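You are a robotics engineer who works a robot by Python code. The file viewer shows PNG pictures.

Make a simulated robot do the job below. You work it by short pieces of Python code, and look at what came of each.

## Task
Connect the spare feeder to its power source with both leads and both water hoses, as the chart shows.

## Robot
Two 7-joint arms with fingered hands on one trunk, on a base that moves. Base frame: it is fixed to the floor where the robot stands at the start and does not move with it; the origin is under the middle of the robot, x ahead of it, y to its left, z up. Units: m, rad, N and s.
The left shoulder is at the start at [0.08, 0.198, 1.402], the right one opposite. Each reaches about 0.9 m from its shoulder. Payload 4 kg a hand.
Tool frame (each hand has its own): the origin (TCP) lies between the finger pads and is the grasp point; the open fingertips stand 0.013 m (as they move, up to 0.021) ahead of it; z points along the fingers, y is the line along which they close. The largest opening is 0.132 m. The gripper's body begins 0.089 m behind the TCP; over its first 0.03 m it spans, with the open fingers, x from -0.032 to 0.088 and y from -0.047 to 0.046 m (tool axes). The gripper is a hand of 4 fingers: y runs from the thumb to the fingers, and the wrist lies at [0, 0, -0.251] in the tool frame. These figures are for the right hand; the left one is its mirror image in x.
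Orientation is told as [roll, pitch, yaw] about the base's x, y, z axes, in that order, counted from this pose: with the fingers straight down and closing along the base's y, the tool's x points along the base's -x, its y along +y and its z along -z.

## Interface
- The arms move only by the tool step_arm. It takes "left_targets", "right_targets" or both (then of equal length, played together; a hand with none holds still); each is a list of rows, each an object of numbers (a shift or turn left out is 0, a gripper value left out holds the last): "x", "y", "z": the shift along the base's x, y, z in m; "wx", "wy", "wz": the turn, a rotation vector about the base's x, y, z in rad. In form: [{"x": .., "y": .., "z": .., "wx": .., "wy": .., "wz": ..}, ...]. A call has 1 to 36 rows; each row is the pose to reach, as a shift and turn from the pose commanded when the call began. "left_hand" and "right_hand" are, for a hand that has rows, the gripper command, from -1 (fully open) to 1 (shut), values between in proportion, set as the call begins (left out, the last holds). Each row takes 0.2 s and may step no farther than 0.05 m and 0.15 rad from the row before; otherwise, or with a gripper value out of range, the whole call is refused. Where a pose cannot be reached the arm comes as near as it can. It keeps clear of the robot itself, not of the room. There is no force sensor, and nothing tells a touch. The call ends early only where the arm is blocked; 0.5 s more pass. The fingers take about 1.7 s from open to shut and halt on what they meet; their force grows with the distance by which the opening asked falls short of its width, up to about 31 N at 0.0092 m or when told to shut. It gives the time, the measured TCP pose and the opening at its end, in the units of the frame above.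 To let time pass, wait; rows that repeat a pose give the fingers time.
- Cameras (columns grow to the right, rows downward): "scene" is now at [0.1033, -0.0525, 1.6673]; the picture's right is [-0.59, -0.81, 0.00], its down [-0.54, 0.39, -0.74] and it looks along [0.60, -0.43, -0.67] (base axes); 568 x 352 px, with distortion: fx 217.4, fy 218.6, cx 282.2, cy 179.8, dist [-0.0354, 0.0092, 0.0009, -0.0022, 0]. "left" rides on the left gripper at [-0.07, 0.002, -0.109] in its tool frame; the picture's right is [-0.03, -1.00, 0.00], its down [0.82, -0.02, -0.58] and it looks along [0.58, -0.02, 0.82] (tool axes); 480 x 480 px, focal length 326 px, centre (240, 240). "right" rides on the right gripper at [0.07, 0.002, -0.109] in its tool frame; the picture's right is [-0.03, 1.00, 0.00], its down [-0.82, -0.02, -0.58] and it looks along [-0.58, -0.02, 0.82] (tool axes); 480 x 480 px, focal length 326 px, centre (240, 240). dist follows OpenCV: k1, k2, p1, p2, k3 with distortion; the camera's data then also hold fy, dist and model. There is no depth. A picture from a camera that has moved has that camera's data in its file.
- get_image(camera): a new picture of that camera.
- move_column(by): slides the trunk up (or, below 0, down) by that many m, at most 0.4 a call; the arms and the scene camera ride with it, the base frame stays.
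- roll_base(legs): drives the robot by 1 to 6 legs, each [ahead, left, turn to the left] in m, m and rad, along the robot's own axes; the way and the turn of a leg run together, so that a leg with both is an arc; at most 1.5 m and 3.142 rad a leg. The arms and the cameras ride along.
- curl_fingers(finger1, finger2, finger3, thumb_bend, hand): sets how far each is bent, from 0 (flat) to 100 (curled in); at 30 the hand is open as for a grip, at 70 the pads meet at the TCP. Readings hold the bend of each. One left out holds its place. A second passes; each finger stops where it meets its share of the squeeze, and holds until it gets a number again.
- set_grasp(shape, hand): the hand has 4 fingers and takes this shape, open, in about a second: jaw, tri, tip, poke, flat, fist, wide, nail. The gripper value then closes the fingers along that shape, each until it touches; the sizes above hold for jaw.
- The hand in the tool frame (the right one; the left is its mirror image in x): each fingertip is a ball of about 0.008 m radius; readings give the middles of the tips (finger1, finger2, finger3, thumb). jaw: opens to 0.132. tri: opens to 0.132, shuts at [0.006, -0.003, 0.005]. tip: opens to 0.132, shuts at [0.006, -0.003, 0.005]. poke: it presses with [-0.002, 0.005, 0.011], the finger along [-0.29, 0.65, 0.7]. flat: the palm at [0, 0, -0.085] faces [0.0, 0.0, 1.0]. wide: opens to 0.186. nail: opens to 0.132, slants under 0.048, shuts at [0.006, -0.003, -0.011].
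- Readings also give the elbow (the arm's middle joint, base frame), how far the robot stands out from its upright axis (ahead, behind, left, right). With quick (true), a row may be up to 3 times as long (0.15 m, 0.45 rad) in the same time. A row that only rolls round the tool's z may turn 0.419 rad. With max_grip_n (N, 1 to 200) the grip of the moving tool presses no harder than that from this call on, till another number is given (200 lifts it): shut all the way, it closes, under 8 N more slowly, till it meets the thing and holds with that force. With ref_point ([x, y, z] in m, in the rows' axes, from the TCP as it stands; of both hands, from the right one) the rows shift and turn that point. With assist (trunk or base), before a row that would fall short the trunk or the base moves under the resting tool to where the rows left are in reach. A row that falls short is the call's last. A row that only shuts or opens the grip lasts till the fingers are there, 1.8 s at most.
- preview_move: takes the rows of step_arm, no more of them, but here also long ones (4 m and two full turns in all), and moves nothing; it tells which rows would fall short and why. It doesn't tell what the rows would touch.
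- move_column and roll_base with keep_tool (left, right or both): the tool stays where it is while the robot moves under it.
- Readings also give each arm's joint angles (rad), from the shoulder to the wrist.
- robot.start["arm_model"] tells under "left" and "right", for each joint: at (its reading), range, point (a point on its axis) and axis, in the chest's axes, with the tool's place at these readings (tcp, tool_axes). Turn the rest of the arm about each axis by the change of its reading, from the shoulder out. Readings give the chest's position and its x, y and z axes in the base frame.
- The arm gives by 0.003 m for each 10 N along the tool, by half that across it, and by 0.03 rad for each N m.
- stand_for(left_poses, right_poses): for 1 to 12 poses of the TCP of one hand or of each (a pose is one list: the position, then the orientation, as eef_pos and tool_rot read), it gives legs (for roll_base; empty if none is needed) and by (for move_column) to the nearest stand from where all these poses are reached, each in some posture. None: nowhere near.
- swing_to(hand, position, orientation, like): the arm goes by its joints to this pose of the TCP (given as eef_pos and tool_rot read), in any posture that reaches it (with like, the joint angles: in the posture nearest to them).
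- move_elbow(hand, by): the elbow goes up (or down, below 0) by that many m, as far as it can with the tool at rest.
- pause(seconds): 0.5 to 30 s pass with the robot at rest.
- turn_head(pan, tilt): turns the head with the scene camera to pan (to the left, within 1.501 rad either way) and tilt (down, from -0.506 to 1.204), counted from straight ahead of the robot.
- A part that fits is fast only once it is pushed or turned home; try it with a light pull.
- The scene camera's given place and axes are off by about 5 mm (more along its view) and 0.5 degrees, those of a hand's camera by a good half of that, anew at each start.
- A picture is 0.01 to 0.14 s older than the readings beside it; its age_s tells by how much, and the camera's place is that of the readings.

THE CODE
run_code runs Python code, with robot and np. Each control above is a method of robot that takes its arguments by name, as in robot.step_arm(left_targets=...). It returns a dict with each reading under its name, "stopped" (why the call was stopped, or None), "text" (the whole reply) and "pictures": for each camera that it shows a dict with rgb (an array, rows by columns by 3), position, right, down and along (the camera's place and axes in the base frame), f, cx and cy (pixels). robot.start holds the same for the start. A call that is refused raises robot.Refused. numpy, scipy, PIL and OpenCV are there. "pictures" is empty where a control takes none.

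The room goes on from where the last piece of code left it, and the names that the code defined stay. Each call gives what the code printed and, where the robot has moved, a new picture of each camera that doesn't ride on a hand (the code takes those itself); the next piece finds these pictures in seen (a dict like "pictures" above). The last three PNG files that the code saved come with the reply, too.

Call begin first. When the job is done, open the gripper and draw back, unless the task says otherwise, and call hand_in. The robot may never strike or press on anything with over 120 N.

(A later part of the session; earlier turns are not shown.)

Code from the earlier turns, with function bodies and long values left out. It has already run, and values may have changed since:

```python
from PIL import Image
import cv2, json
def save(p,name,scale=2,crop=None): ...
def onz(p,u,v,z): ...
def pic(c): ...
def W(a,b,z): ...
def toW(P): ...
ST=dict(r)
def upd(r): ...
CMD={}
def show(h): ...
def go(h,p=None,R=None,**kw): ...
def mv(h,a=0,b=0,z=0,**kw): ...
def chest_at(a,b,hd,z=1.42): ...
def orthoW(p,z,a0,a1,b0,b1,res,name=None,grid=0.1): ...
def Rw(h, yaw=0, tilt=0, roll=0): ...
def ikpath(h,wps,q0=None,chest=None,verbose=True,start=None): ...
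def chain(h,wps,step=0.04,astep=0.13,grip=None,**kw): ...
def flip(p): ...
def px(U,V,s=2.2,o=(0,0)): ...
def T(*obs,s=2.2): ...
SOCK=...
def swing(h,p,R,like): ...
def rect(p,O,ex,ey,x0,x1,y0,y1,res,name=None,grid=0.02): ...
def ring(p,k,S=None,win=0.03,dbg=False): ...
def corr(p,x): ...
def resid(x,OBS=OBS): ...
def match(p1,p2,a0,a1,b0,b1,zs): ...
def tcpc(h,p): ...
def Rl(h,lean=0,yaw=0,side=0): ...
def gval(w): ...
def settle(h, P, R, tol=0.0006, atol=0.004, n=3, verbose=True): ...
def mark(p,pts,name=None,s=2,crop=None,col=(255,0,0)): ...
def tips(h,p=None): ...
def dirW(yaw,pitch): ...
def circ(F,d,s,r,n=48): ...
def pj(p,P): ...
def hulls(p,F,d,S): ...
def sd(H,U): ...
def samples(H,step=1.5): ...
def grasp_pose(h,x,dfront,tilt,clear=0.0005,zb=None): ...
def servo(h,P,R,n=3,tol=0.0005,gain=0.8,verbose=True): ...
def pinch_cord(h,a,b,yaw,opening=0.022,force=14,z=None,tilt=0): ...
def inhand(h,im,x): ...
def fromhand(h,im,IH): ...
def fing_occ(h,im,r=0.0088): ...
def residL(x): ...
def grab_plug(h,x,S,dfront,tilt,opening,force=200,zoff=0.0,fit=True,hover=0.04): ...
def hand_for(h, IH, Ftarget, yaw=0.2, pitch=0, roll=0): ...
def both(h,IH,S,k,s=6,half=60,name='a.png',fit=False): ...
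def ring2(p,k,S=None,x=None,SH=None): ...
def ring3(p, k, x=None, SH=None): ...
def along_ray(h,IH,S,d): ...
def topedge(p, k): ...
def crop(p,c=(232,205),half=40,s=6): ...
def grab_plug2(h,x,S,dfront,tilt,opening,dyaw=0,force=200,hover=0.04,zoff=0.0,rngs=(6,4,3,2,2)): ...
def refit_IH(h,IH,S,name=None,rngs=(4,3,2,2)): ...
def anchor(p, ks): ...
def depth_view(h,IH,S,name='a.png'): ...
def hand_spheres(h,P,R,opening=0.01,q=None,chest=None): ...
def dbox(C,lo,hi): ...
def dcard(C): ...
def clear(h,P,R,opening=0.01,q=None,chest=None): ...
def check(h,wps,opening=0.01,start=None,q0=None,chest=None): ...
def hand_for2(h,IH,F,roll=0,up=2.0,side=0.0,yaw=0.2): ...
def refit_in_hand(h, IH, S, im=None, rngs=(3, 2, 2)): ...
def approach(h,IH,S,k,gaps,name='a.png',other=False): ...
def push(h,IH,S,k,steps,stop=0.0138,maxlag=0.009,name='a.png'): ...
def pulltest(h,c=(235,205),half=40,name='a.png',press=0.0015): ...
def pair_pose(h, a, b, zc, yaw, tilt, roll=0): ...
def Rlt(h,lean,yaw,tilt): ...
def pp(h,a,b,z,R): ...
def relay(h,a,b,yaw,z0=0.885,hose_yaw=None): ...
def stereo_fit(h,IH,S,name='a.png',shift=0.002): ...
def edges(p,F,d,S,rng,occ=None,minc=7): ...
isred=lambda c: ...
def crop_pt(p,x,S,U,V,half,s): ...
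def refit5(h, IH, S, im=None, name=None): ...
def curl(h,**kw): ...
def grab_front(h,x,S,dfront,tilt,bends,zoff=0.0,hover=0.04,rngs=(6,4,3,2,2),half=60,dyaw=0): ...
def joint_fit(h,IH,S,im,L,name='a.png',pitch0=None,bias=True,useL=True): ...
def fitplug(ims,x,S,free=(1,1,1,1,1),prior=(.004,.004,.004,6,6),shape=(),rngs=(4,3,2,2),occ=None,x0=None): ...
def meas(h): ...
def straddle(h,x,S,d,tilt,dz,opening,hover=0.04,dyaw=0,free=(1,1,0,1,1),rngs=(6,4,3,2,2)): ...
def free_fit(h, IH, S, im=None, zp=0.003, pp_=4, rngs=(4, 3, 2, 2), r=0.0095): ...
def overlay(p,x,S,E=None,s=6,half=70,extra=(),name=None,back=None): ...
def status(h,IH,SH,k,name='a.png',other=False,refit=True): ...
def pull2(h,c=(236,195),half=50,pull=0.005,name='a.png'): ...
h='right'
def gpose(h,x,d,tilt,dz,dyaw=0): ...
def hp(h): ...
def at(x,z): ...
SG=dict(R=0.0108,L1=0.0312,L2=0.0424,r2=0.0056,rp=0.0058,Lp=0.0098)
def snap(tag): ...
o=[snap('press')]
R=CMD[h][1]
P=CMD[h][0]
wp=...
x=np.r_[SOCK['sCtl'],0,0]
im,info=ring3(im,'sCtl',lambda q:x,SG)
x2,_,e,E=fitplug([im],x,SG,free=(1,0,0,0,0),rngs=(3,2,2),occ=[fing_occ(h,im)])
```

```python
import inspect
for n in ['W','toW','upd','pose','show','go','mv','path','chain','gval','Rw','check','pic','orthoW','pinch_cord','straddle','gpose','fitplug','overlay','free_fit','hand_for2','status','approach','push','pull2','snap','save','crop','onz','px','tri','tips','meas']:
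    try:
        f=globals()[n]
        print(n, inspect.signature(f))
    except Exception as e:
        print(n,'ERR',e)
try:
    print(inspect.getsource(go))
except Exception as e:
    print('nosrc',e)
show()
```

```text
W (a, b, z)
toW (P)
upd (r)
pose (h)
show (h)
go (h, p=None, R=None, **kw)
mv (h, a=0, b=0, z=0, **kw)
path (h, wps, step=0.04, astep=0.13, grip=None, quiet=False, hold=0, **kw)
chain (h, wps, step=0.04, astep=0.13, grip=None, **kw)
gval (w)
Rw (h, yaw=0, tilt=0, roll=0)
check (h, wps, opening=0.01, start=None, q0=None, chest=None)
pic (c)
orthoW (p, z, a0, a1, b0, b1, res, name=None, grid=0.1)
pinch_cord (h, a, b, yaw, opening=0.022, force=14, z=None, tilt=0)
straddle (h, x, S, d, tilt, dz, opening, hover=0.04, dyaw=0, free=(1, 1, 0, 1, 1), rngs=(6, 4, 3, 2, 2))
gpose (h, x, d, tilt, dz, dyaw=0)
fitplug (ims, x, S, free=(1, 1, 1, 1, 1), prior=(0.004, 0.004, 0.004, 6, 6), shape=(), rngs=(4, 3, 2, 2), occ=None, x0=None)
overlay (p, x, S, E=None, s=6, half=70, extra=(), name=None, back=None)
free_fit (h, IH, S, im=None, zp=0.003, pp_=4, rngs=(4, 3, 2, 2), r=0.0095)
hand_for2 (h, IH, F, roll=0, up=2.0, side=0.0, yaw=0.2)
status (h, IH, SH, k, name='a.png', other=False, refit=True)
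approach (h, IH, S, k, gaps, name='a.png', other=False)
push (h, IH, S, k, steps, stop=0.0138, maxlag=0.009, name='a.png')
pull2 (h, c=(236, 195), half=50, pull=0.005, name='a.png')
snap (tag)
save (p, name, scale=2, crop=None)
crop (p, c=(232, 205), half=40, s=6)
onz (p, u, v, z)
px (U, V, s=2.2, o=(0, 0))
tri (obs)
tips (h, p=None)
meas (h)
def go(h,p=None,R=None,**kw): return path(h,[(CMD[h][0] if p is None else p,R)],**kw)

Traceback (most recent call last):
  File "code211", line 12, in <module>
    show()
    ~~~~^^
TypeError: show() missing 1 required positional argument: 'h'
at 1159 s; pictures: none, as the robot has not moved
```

```python
h='right'; show(h)
wps=[(W(0.82,-0.53,1.02),Rw(h,30,10)),(W(0.80,-0.60,1.02),Rw(h,0,5))]
print(check(h,wps,0.07))
chain(h,wps,step=0.03)
im=hp(h); save(im,'a.png',2)
sc=pic('scene'); save(sc,'b.png',2)
orthoW(im,0.828,0.55,0.97,-0.85,-0.35,0.0005,'c.png',grid=0.05)
```

```text
right W [ 0.849  -0.4914  0.9905] err [-0.001  -0.0024  0.0005] aerr [ 0.0046 -0.0019 -0.005 ] w 0.0689 q [-0.07, 0.133, 1.129, 0.787, 1.063, -2.407, -1.311] t 1159.3
0 [-0.02 -0.    1.36  0.74  1.1  -2.53 -1.02] ik 0.0000 {'fdr': (0.038, 'finger')}
1 [ 0.08 -0.05  1.51  0.59  1.05 -2.57 -0.61] ik 0.0000 {}
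True
right W [ 0.7996 -0.6013  1.0199] err [-0.0004 -0.0013 -0.0001] aerr [ 0.004  -0.0037 -0.0016] w 0.0689 q [0.089, -0.073, 1.541, 0.585, 1.051, -2.567, -0.616] t 1161.3
at 1161 s; pictures: scene, a.png, b.png, c.png
```

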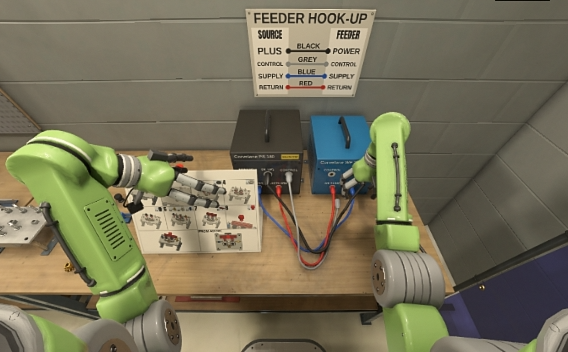

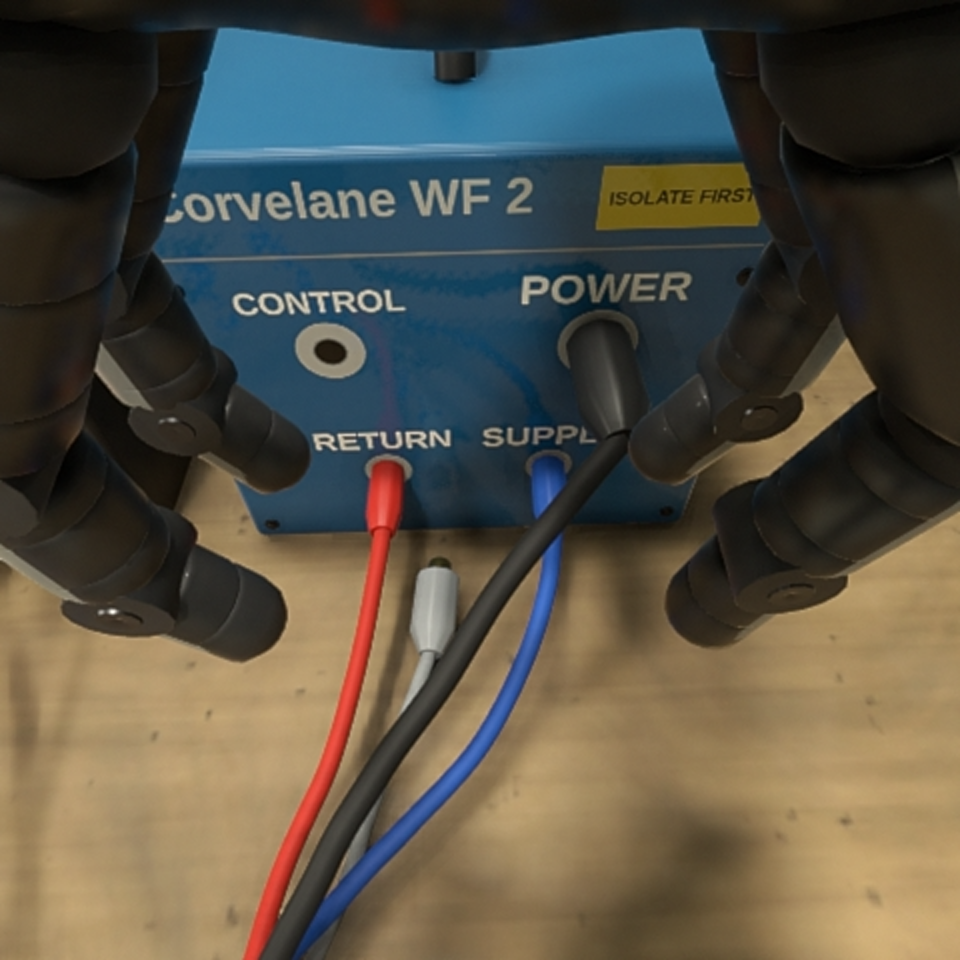

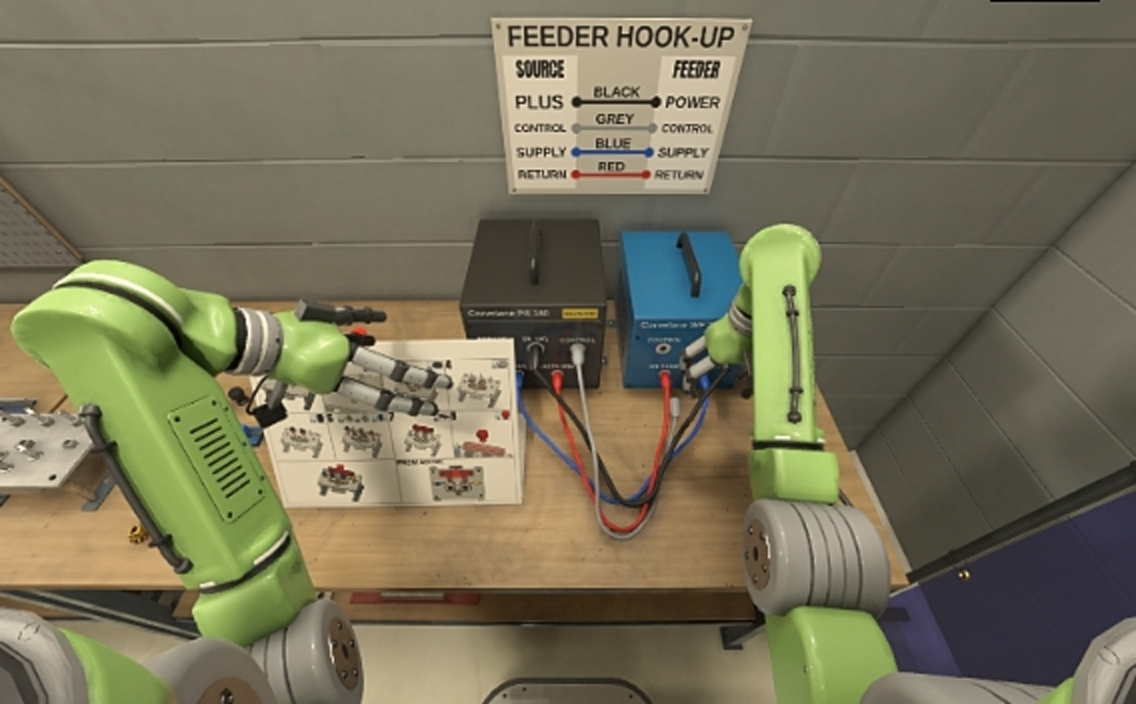

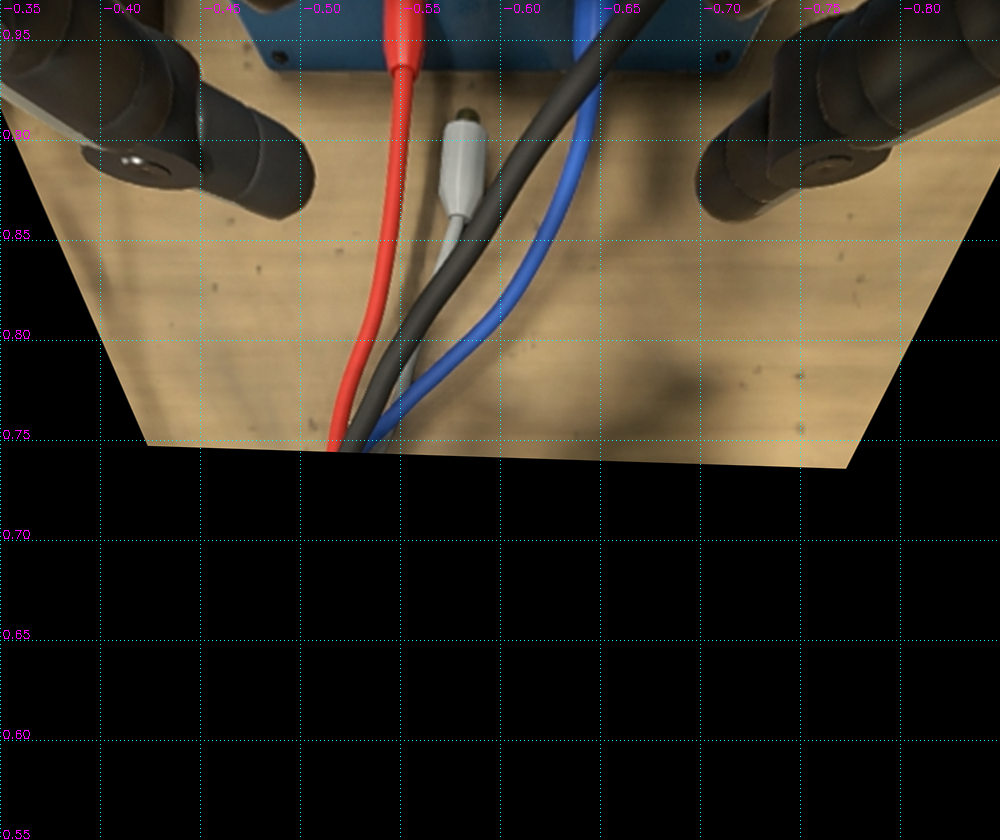

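```python
im1=im
wps=[(W(0.66,-0.58,1.0),Rw(h,0,0))]
print(check(h,wps,0.07))
chain(h,wps,step=0.03,grip=gval(0.11))
im=hp(h); save(im,'a.png',2); im2=im
orthoW(im,0.826,0.53,0.95,-0.80,-0.35,0.0005,'c.png',grid=0.05)
```

```text
0 [ 0.05 -0.75  1.63  1.25  1.27 -2.83 -0.36] ik 0.0184 {}
False
right W [ 0.7225 -0.5908  1.0094] err [ 0.0625 -0.0108  0.0094] aerr [-0.0011 -0.052  -0.004 ] w 0.1081 q [0.073, -0.442, 1.677, 0.874, 1.288, -2.85, -0.358] t 1162.4
!! fell short
at 1162 s; pictures: scene, a.png, c.png
```

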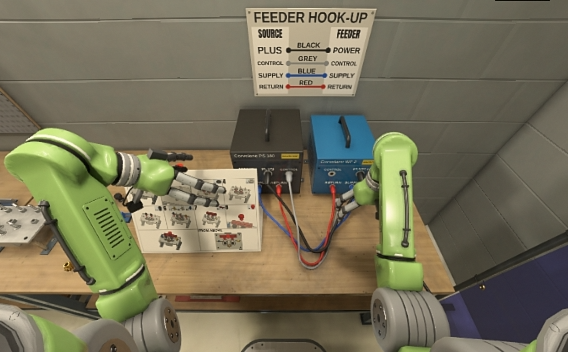

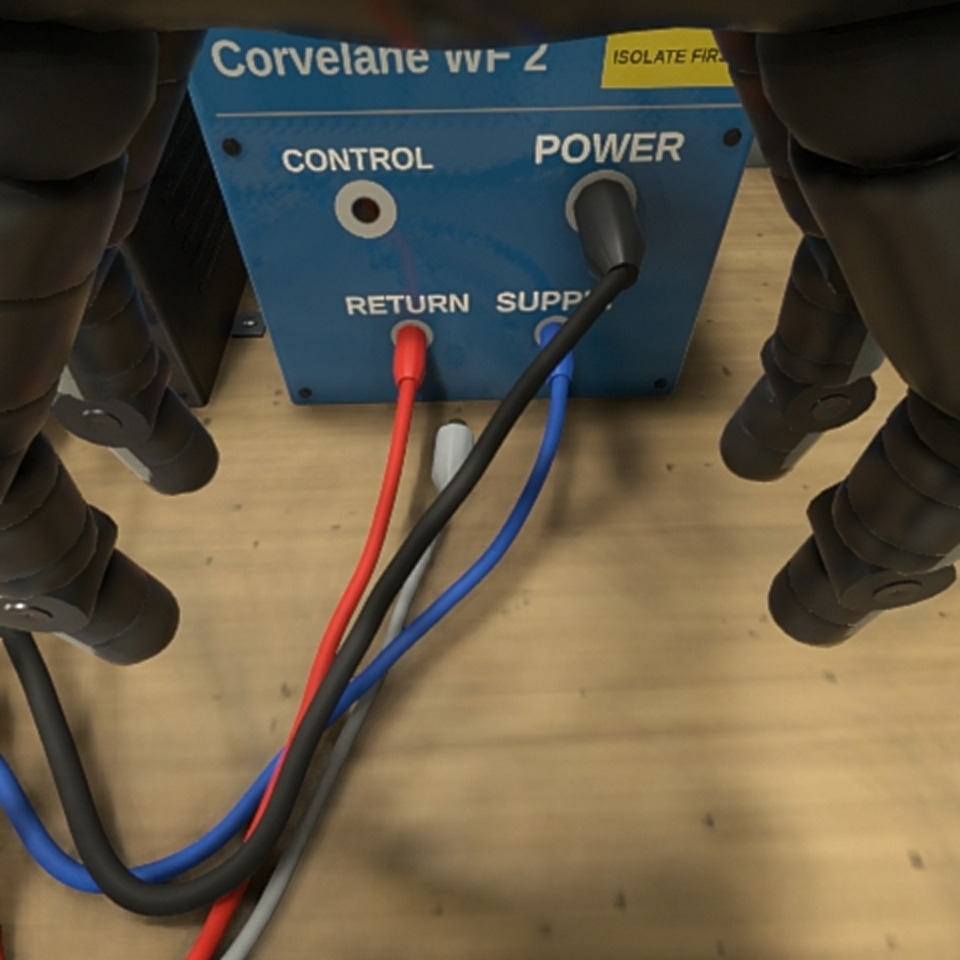

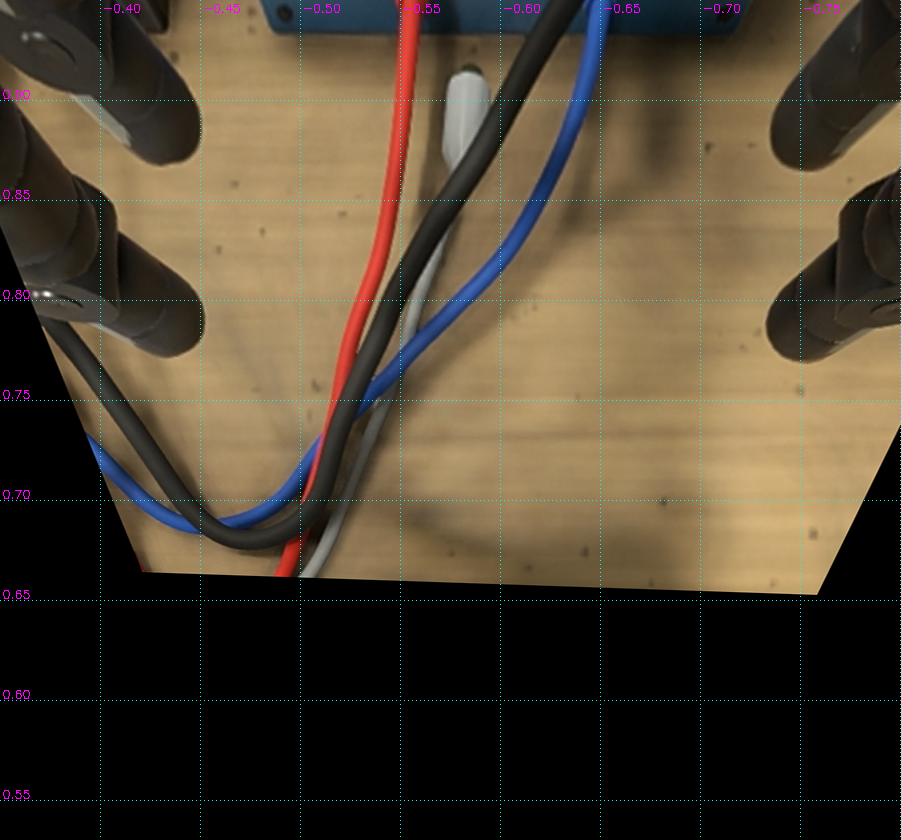

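```python
print(ST['chest_pos'] if 'chest_pos' in ST else [k for k in ST])
for wp in [(W(0.63,-0.49,0.835),Rw(h,0,0)),(W(0.63,-0.49,0.835),Rw(h,-45,0)),(W(0.62,-0.47,0.835),Rw(h,-80,0)),(W(0.62,-0.47,0.93),Rw(h,0,0)),(W(0.66,-0.50,0.93),Rw(h,0,0))]:
    print(check(h,[wp],0.03))
r=upd(robot.turn_head(pan=-0.2,tilt=1.1))
sc=pic('scene'); save(sc,'a.png',2)
orthoW(sc,0.826,0.53,0.95,-0.80,-0.25,0.0006,'c.png',grid=0.05)
```

```text
['stopped', 'text', 'time', 'left_eef_pos', 'left_tool_rot', 'left_gripper_width', 'left_shape', 'left_bend', 'left_fingertips', 'left_joint angles', 'left_elbow', 'right_eef_pos', 'right_tool_rot', 'right_gripper_width', 'right_shape', 'right_bend', 'right_fingertips', 'right_joint angles', 'right_elbow', 'trunk travel left (down, up)', 'robot x, y, heading', 'stands out', 'chest position', 'chest axes', 'head pan, tilt', 'pictures', "left joints allow a turn about the tool's z of", 'left hand out of reach, approached as far as the arm can', "right joints allow a turn about the tool's z of", 'right hand out of reach, approached as far as the arm can', 'cut short', 'stopped in row 4 (left hand)', 'stopped in row 8 (right hand)']
0 [-0.23 -0.64  1.09  1.4   0.87 -2.34 -0.47] ik 0.0000 {'bench': (0.001, 'finger')}
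True
0 [-0.23 -0.74  1.28  1.24  0.79 -2.22  0.24] ik 0.0000 {'bench': (0.001, 'finger')}
True
0 [-0.31 -0.83  1.41  1.15  0.74 -2.14  0.87] ik 0.0000 {'bench': (0.001, 'finger')}
True
0 [-0.3  -0.81  1.5   1.31  1.12 -2.67 -0.14] ik 0.0034 {}
False
0 [-0.18 -0.65  1.46  1.19  1.13 -2.68 -0.26] ik 0.0008 {}
True
at 1164 s; pictures: scene, a.png, c.png
```

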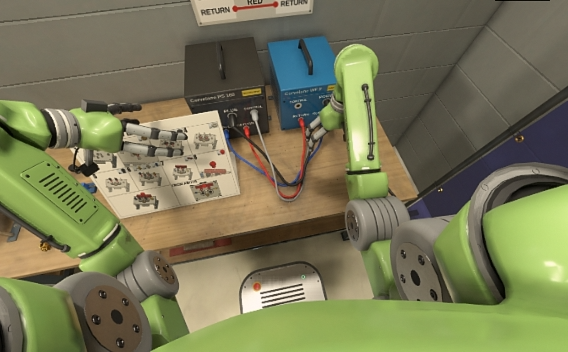

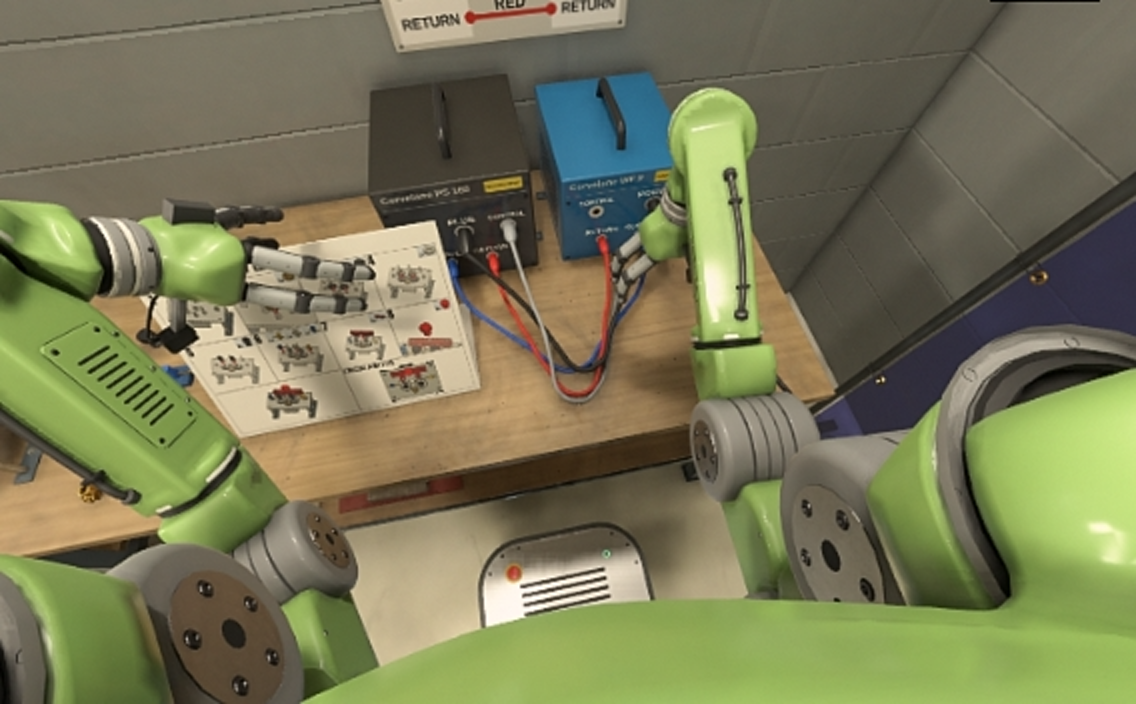

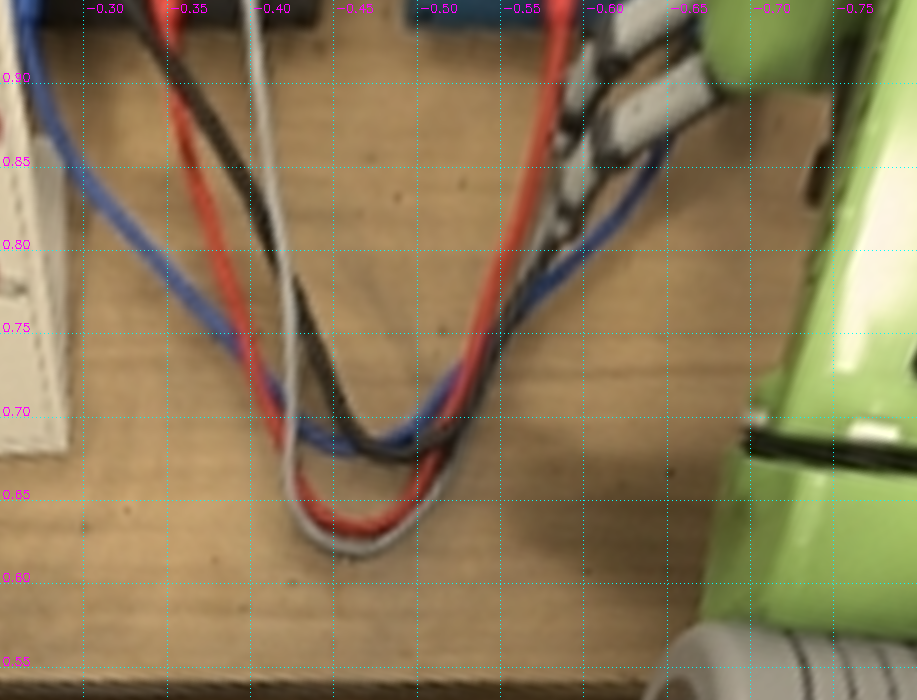

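```python
for wp in [(W(0.72,-0.60,0.94),Rw(h,45,0)),(W(0.70,-0.58,0.93),Rw(h,70,0)),(W(0.72,-0.58,0.93),Rw(h,80,10))]:
    print(check(h,[wp],0.11))
print(ST['chest position'])
```

```text
0 [ 0.1  -0.32  1.27  1.1   1.27 -2.83 -1.19] ik 0.0000 {}
True
0 [ 0.05 -0.4   1.26  1.2   1.27 -2.83 -1.57] ik 0.0003 {}
True
0 [ 0.16 -0.29  1.14  1.21  1.47 -2.83 -1.77] ik 0.0000 {}
True
[0.1133, -0.4289, 1.3085]
at 1164 s; pictures: none, as the robot has not moved
```

```python
chain(h,[(W(0.73,-0.61,0.97),Rw(h,25,0)),(W(0.72,-0.60,0.94),Rw(h,45,0))],step=0.03,hold=2)
im3=hp(h); save(im3,'a.png',2)
chain(h,[(W(0.70,-0.58,0.925),Rw(h,70,-2))],step=0.03,hold=2)
im4=hp(h); save(im4,'b.png',2)
```

```text
right W [ 0.7195 -0.5993  0.9395] err [-0.0005  0.0007 -0.0005] aerr [-0.005   0.012   0.0046] w 0.1087 q [0.091, -0.368, 1.375, 0.998, 1.147, -2.704, -1.304] t 1165.8
right W [ 0.7003 -0.5793  0.9235] err [ 0.0003  0.0007 -0.0015] aerr [-0.0053  0.0062  0.0071] w 0.1087 q [0.019, -0.459, 1.339, 1.086, 1.031, -2.613, -1.763] t 1167.1
at 1167 s; pictures: scene, a.png, b.png
```

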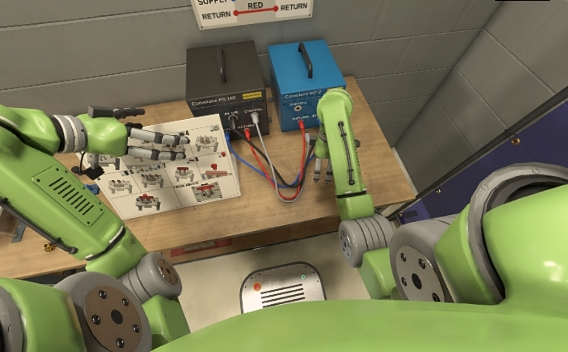

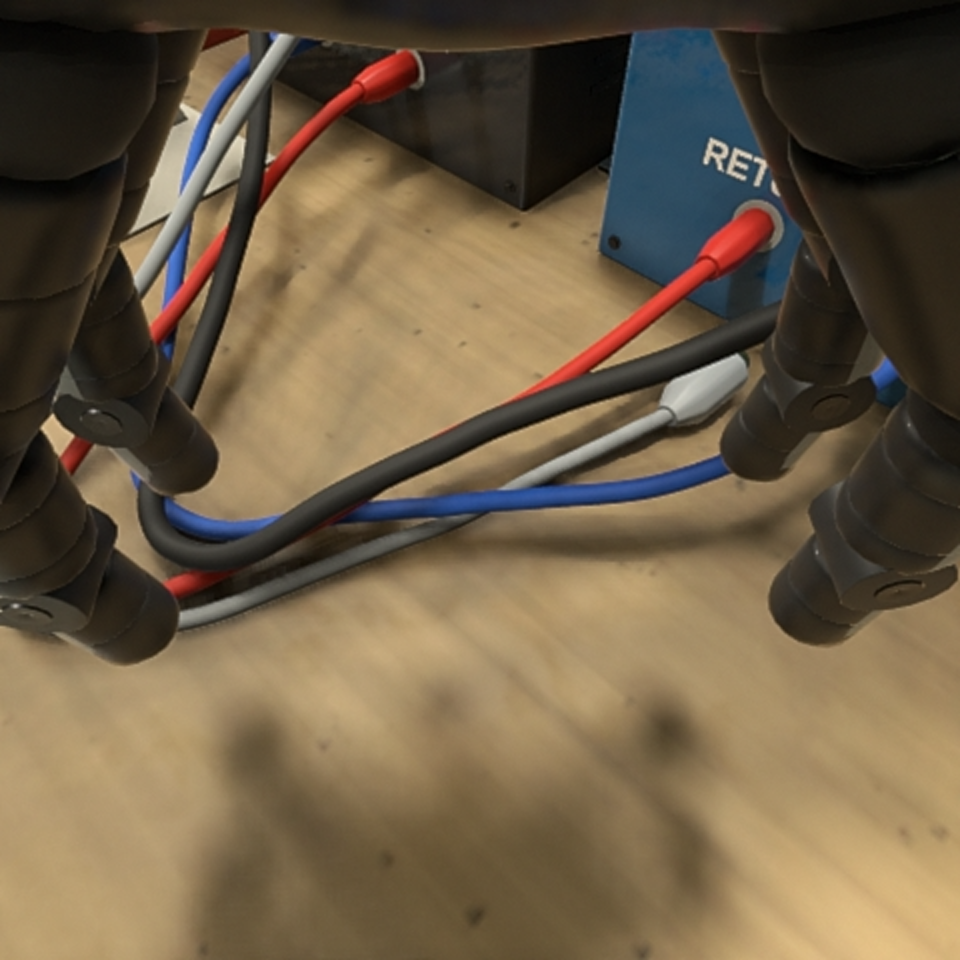

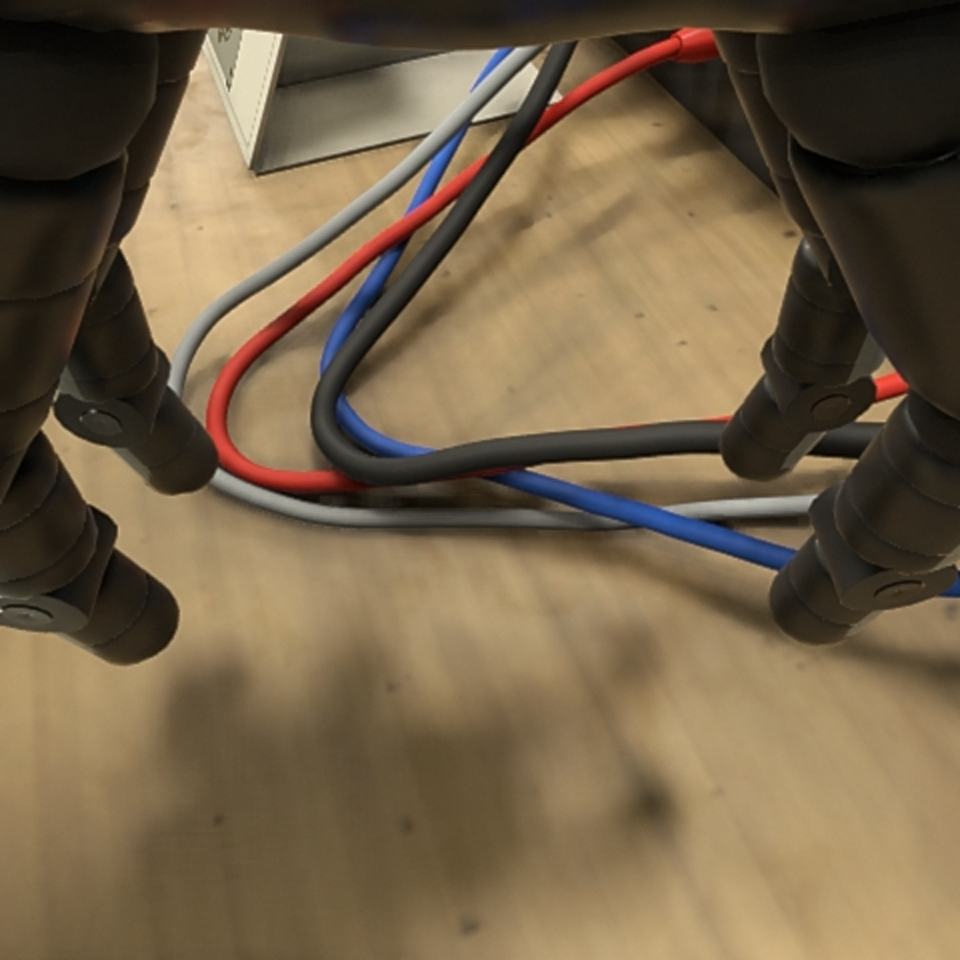

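```python
from scipy.interpolate import interp1d
def dens(P):
    P=np.array([px(u,v,2) for u,v in P]); s=np.r_[0,np.cumsum(np.linalg.norm(np.diff(P,axis=0),axis=1))]
    return interp1d(s,P,axis=0,kind='quadratic')(np.linspace(0,s[-1],600))
def strand(p0,P0,others):
    out=[]
    for u,v in P0:
        zs=np.arange(0.82,0.97,0.0005); X=np.array([onz(p0,*px(u,v,2),z) for z in zs]); row=[]
        for p,P in others:
            U=pj(p,X); D=dens(P); d=np.linalg.norm(U[:,None]-D[None],axis=2).min(1); i=d.argmin(); row.append((np.round(toW(X[i]),4),round(d[i],1)))
        print((u,v),*row); out.append(row)
    return out
print('blue'); strand(im2,[(555,440),(530,505),(495,555),(440,605),(400,645),(350,695),(260,780),(220,835)],[(im3,[(720,467),(650,487),(570,495),(480,502),(400,508),(340,515),(270,523),(220,528),(180,515)]),(im4,[(955,585),(790,562),(700,532),(620,508),(520,480),(420,452),(370,435),(345,405),(335,365)])])
print('grey'); strand(im2,[(400,615),(355,725),(320,800),(280,880),(240,950)],[(im3,[(668,415),(600,445),(520,485),(450,520),(380,548),(300,577),(240,602),(180,620)]),(im4,[(812,505),(700,510),(600,520),(480,520),(380,518),(320,515),(260,498),(215,478)])])
print('black'); strand(im2,[(510,410),(450,500),(400,565),(350,660),(310,735),(280,810),(250,860),(200,890)],[(im3,[(778,320),(680,360),(580,392),(480,428),(400,465),(320,510),(270,540),(220,558),(170,545),(150,510)]),(im4,[(880,437),(720,437),(600,443),(520,452),(440,465),(390,472),(345,455),(323,420),(330,380)])])
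print('red'); strand(im2,[(395,470),(375,555),(335,635),(305,700),(228,905),(205,950)],[(im3,[(705,270),(620,335),(550,385),(440,440),(350,508),(220,573),(170,588)]),(im4,[(905,383),(720,420),(500,470),(360,480),(300,483),(250,470),(222,445),(218,410),(232,370)])])
orthoW(im4,0.8245,0.55,0.85,-0.65,-0.35,0.0004,'c.png',grid=0.05)
```

```text
blue
(555, 440) (array([ 0.8372, -0.6294,  0.897 ]), np.float64(56.6)) (array([ 0.8676, -0.6357,  0.862 ]), np.float64(80.4))
(530, 505) (array([ 0.8158, -0.6178,  0.879 ]), np.float64(3.6)) (array([ 0.8194, -0.6184,  0.874 ]), np.float64(1.7))
(495, 555) (array([ 0.7981, -0.6018,  0.8675]), np.float64(0.1)) (array([ 0.802 , -0.6021,  0.861 ]), np.float64(0.2))
(440, 605) (array([ 0.7812, -0.5775,  0.8555]), np.float64(0.0)) (array([ 0.7853, -0.577 ,  0.8475]), np.float64(0.2))
(400, 645) (array([ 0.7647, -0.5607,  0.853 ]), np.float64(0.1)) (array([ 0.7677, -0.5598,  0.846 ]), np.float64(0.2))
(350, 695) (array([ 0.7454, -0.541 ,  0.85  ]), np.float64(0.1)) (array([ 0.749 , -0.5391,  0.84  ]), np.float64(0.1))
(260, 780) (array([ 0.7188, -0.5048,  0.8325]), np.float64(0.1)) (array([ 0.7209, -0.502 ,  0.8235]), np.float64(0.0))
(220, 835) (array([ 0.6982, -0.4959,  0.841 ]), np.float64(0.1)) (array([ 0.6994, -0.4936,  0.8345]), np.float64(0.1))
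grey
(400, 615) (array([ 0.7865, -0.5581,  0.8365]), np.float64(0.2)) (array([ 0.7879, -0.5578,  0.8335]), np.float64(0.1))
(355, 725) (array([ 0.7382, -0.5413,  0.835 ]), np.float64(0.1)) (array([ 0.7407, -0.5399,  0.827 ]), np.float64(0.0))
(320, 800) (array([ 0.7093, -0.5309,  0.8385]), np.float64(0.1)) (array([ 0.7114, -0.5288,  0.829 ]), np.float64(0.1))
(280, 880) (array([ 0.6841, -0.5182,  0.8335]), np.float64(0.1)) (array([ 0.6848, -0.5167,  0.8275]), np.float64(0.2))
(240, 950) (array([ 0.6639, -0.5061,  0.8285]), np.float64(2.7)) (array([ 0.6642, -0.5046,  0.8235]), np.float64(0.1))
black
(510, 410) (array([ 0.833 , -0.6087,  0.921 ]), np.float64(0.1)) (array([ 0.842 , -0.6096,  0.9115]), np.float64(116.4))
(450, 500) (array([ 0.8013, -0.5838,  0.9045]), np.float64(0.2)) (array([ 0.8017, -0.5838,  0.904 ]), np.float64(0.2))
(400, 565) (array([ 0.7805, -0.5639,  0.8915]), np.float64(0.1)) (array([ 0.7828, -0.5634,  0.8875]), np.float64(0.2))
(350, 660) (array([ 0.7464, -0.5462,  0.883 ]), np.float64(0.3)) (array([ 0.7485, -0.5452,  0.878 ]), np.float64(0.1))
(310, 735) (array([ 0.7251, -0.531 ,  0.867 ]), np.float64(0.2)) (array([ 0.7262, -0.5302,  0.8635]), np.float64(0.1))
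(280, 810) (array([ 0.7024, -0.5216,  0.8585]), np.float64(0.1)) (array([ 0.7031, -0.5206,  0.855 ]), np.float64(0.1))
(250, 860) (array([ 0.6879, -0.5126,  0.8545]), np.float64(0.1)) (array([ 0.6887, -0.5109,  0.849 ]), np.float64(0.0))
(200, 890) (array([ 0.6786, -0.501 ,  0.8645]), np.float64(0.1)) (array([ 0.6829, -0.4866,  0.825 ]), np.float64(0.1))
red
(395, 470) (array([ 0.8388, -0.5579,  0.8775]), np.float64(0.0)) (array([ 0.8392, -0.5578,  0.877 ]), np.float64(0.3))
(375, 555) (array([ 0.796, -0.551,  0.874]), np.float64(0.1)) (array([ 0.7942, -0.5515,  0.877 ]), np.float64(0.2))
(335, 635) (array([ 0.7655, -0.5353,  0.863 ]), np.float64(0.1)) (array([ 0.7727, -0.5318,  0.8475]), np.float64(0.1))
(305, 700) (array([ 0.7481, -0.5202,  0.8385]), np.float64(0.1)) (array([ 0.7522, -0.5172,  0.827 ]), np.float64(0.1))
(228, 905) (array([ 0.6766, -0.5023,  0.838 ]), np.float64(0.2)) (array([ 0.6772, -0.5003,  0.832 ]), np.float64(0.3))
(205, 950) (array([ 0.6645, -0.4929,  0.826 ]), np.float64(8.4)) (array([ 0.6644, -0.4938,  0.8285]), np.float64(0.2))
at 1167 s; pictures: c.png
```

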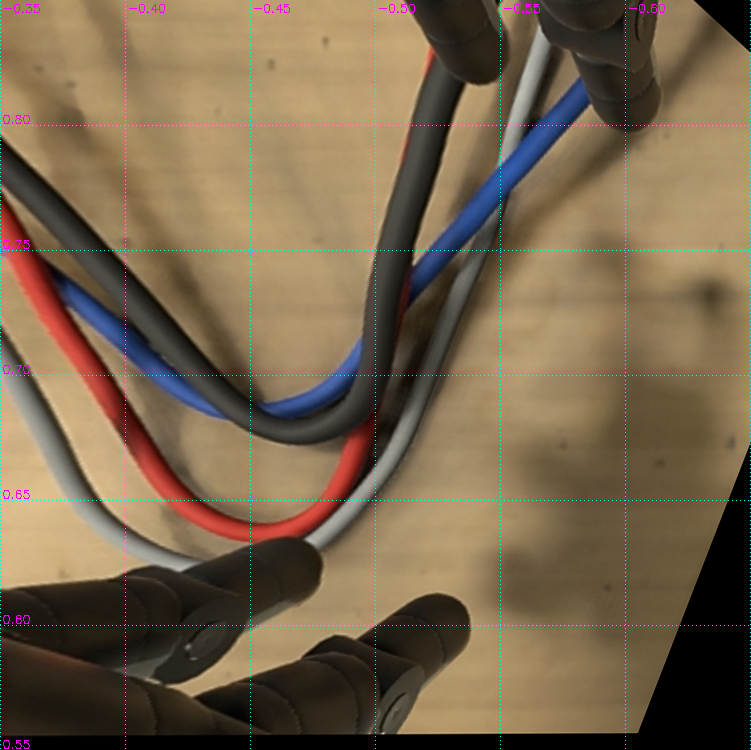

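```python
wps=[(W(0.69,-0.56,0.925),Rw(h,20,0)),(W(0.655,-0.505,0.905),Rw(h,-35,0))]
print(check(h,wps,0.04))
chain(h,wps,step=0.03,grip=gval(0.05),hold=3)
im=hp(h); save(im,'a.png',2); im5=im
orthoW(im,0.8245,0.58,0.80,-0.62,-0.38,0.0003,'c.png',grid=0.02)
```

```text
0 [-0.   -0.6   1.52  0.98  0.95 -2.45 -0.97] ik 0.0000 {}
1 [-0.17 -0.81  1.63  1.    0.84 -2.29  0.04] ik 0.0000 {}
True
right W [ 0.6583 -0.5049  0.9042] err [ 0.0033  0.0001 -0.0008] aerr [0.009  0.0059 0.0058] w 0.0509 q [-0.171, -0.763, 1.562, 1.08, 0.925, -2.407, 0.12] t 1170.8
at 1171 s; pictures: scene, a.png, c.png
```

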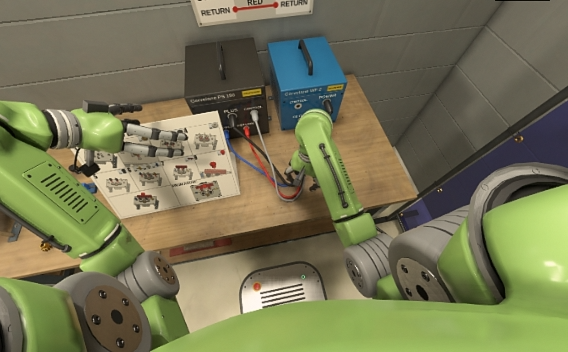

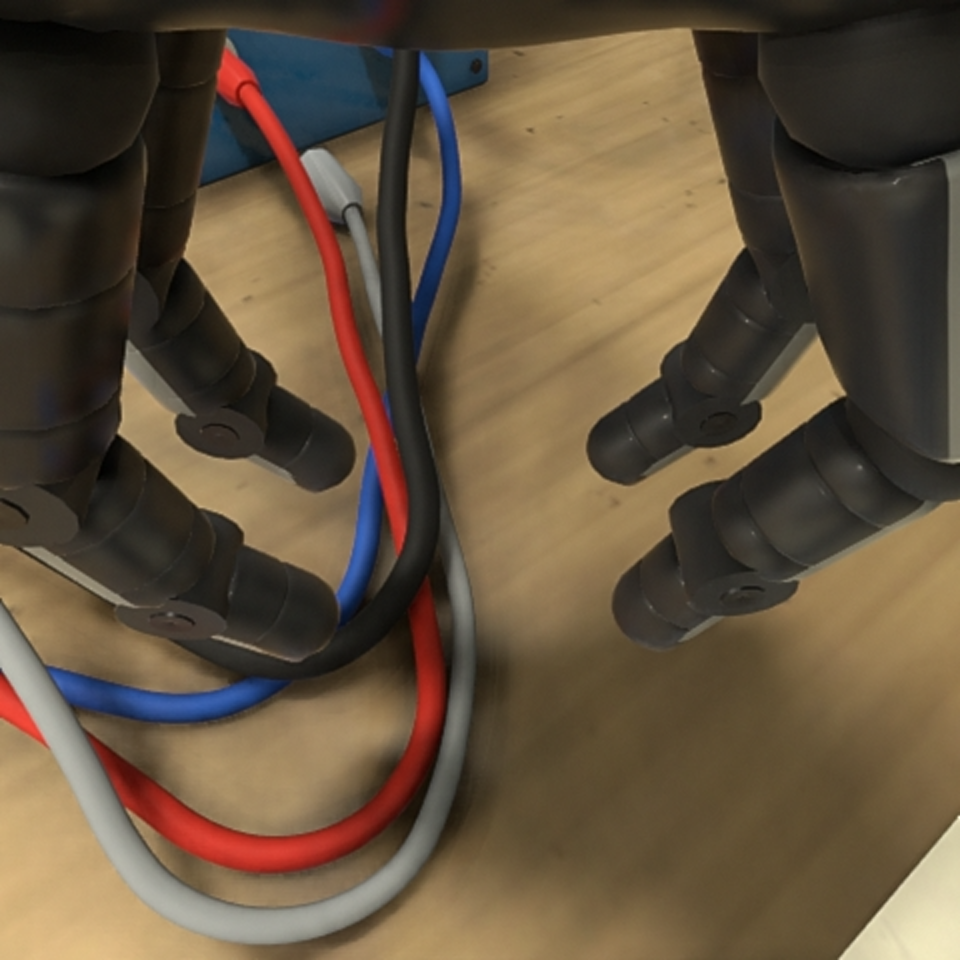

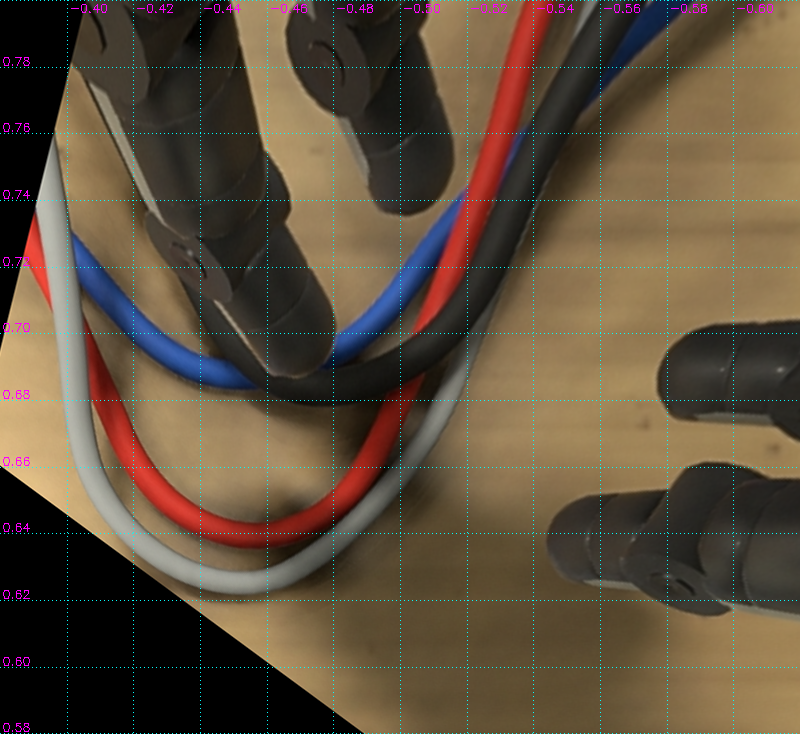

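```python
R=Rw(h,-68,0); P=np.array([0.6228,-0.472])
wps=[(W(*P,0.875),R),(W(*P,0.85),R)]
print(check(h,wps,0.02))
chain(h,wps[:1],step=0.02,grip=gval(0.02),hold=4,max_grip_n=200)
chain(h,wps[1:],step=0.01,hold=2)
im=hp(h); save(im,'a.png',2)
o=orthoW(im,0.8265,0.59,0.70,-0.53,-0.41,0.00015,None,grid=0.02)
for t in tips(h,im):
    t=toW(t); print(np.round(t,4)); cv2.circle(o,(int((-0.41-t[1])/0.00015),int((0.70-t[0])/0.00015)),int(0.008/0.00015),(255,255,0),1)
Image.fromarray(o).save('c.png')
```

```text
0 [-0.29 -0.91  1.59  1.1   0.79 -2.23  0.7 ] ik 0.0000 {'bench': (0.041, 'finger')}
1 [-0.29 -0.88  1.51  1.1   0.75 -2.15  0.65] ik 0.0000 {'bench': (0.016, 'finger')}
True
right W [ 0.6266 -0.472   0.8728] err [ 0.0038 -0.     -0.0022] aerr [0.0111 0.0045 0.0078] w 0.0196 q [-0.291, -0.869, 1.525, 1.162, 0.845, -2.292, 0.737] t 1172.7
right W [ 0.624  -0.4716  0.847 ] err [ 0.0012  0.0004 -0.003 ] aerr [0.0111 0.0045 0.0078] w 0.0196 q [-0.291, -0.829, 1.428, 1.18, 0.805, -2.227, 0.695] t 1173.8
[ 0.6337 -0.4516  0.8424]
[ 0.6463 -0.4846  0.8412]
[ 0.6144 -0.4982  0.8415]
[ 0.6001 -0.4633  0.8419]
at 1174 s; pictures: scene, a.png, c.png
```

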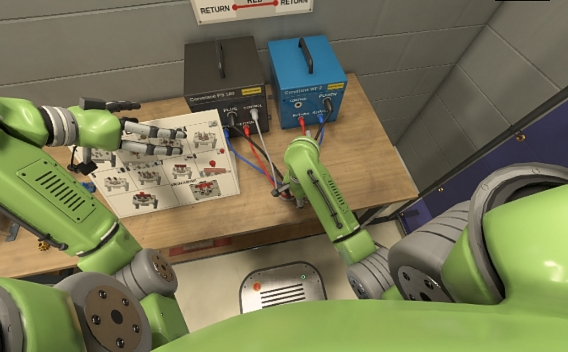

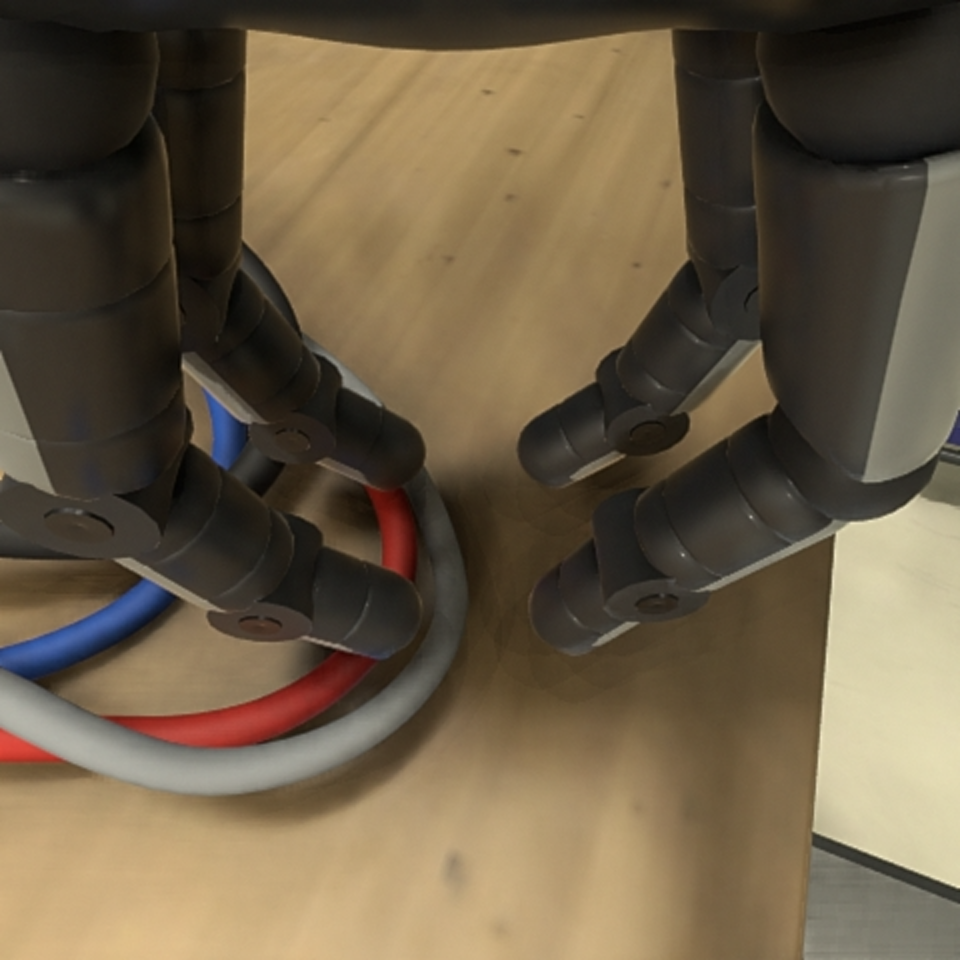

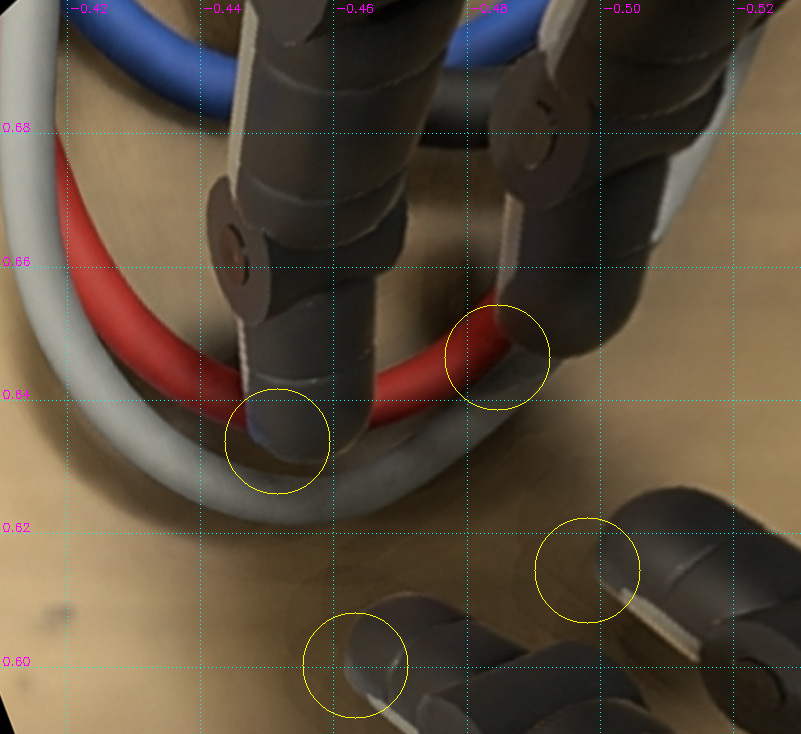

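```python
os_=[]
for da,db,dz in [(0.0005,0.0,-0.005),(-0.002,-0.001,-0.004),(-0.004,-0.0015,-0.003)]:
    mv(h,da,db,dz,step=0.002,hold=2)
    im=hp(h); os_.append(crop(im,(220,290),110,3)); print([np.round(toW(t),4) for t in tips(h,im)])
Image.fromarray(np.hstack(os_)).save('a.png')
```

```text
right W [ 0.6241 -0.4704  0.8448] err [ 0.0008  0.0016 -0.0002] aerr [0.0111 0.0045 0.0078] w 0.0196 q [-0.295, -0.822, 1.417, 1.176, 0.796, -2.215, 0.691] t 1174.9
[array([ 0.635 , -0.4495,  0.8387]), array([ 0.6476, -0.4825,  0.8375]), array([ 0.6157, -0.4961,  0.8379]), array([ 0.6014, -0.4612,  0.8383])]
right W [ 0.624  -0.4726  0.8404] err [ 0.0027  0.0004 -0.0006] aerr [0.0119 0.0027 0.0078] w 0.0198 q [-0.29, -0.824, 1.403, 1.183, 0.785, -2.197, 0.675] t 1176.7
[array([ 0.6332, -0.4493,  0.8336]), array([ 0.6462, -0.4826,  0.834 ]), array([ 0.6128, -0.4973,  0.8335]), array([ 0.5985, -0.4624,  0.8339])]
right W [ 0.6203 -0.4741  0.8394] err [0.003  0.0004 0.0014] aerr [ 0.0123 -0.009   0.0068] w 0.0198 q [-0.29, -0.841, 1.4, 1.206, 0.777, -2.183, 0.667] t 1177.8
[array([ 0.6321, -0.4506,  0.8343]), array([ 0.6453, -0.483 ,  0.8341]), array([ 0.6115, -0.4985,  0.834 ]), array([ 0.5974, -0.4636,  0.8343])]
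at 1178 s; pictures: scene, a.png
```

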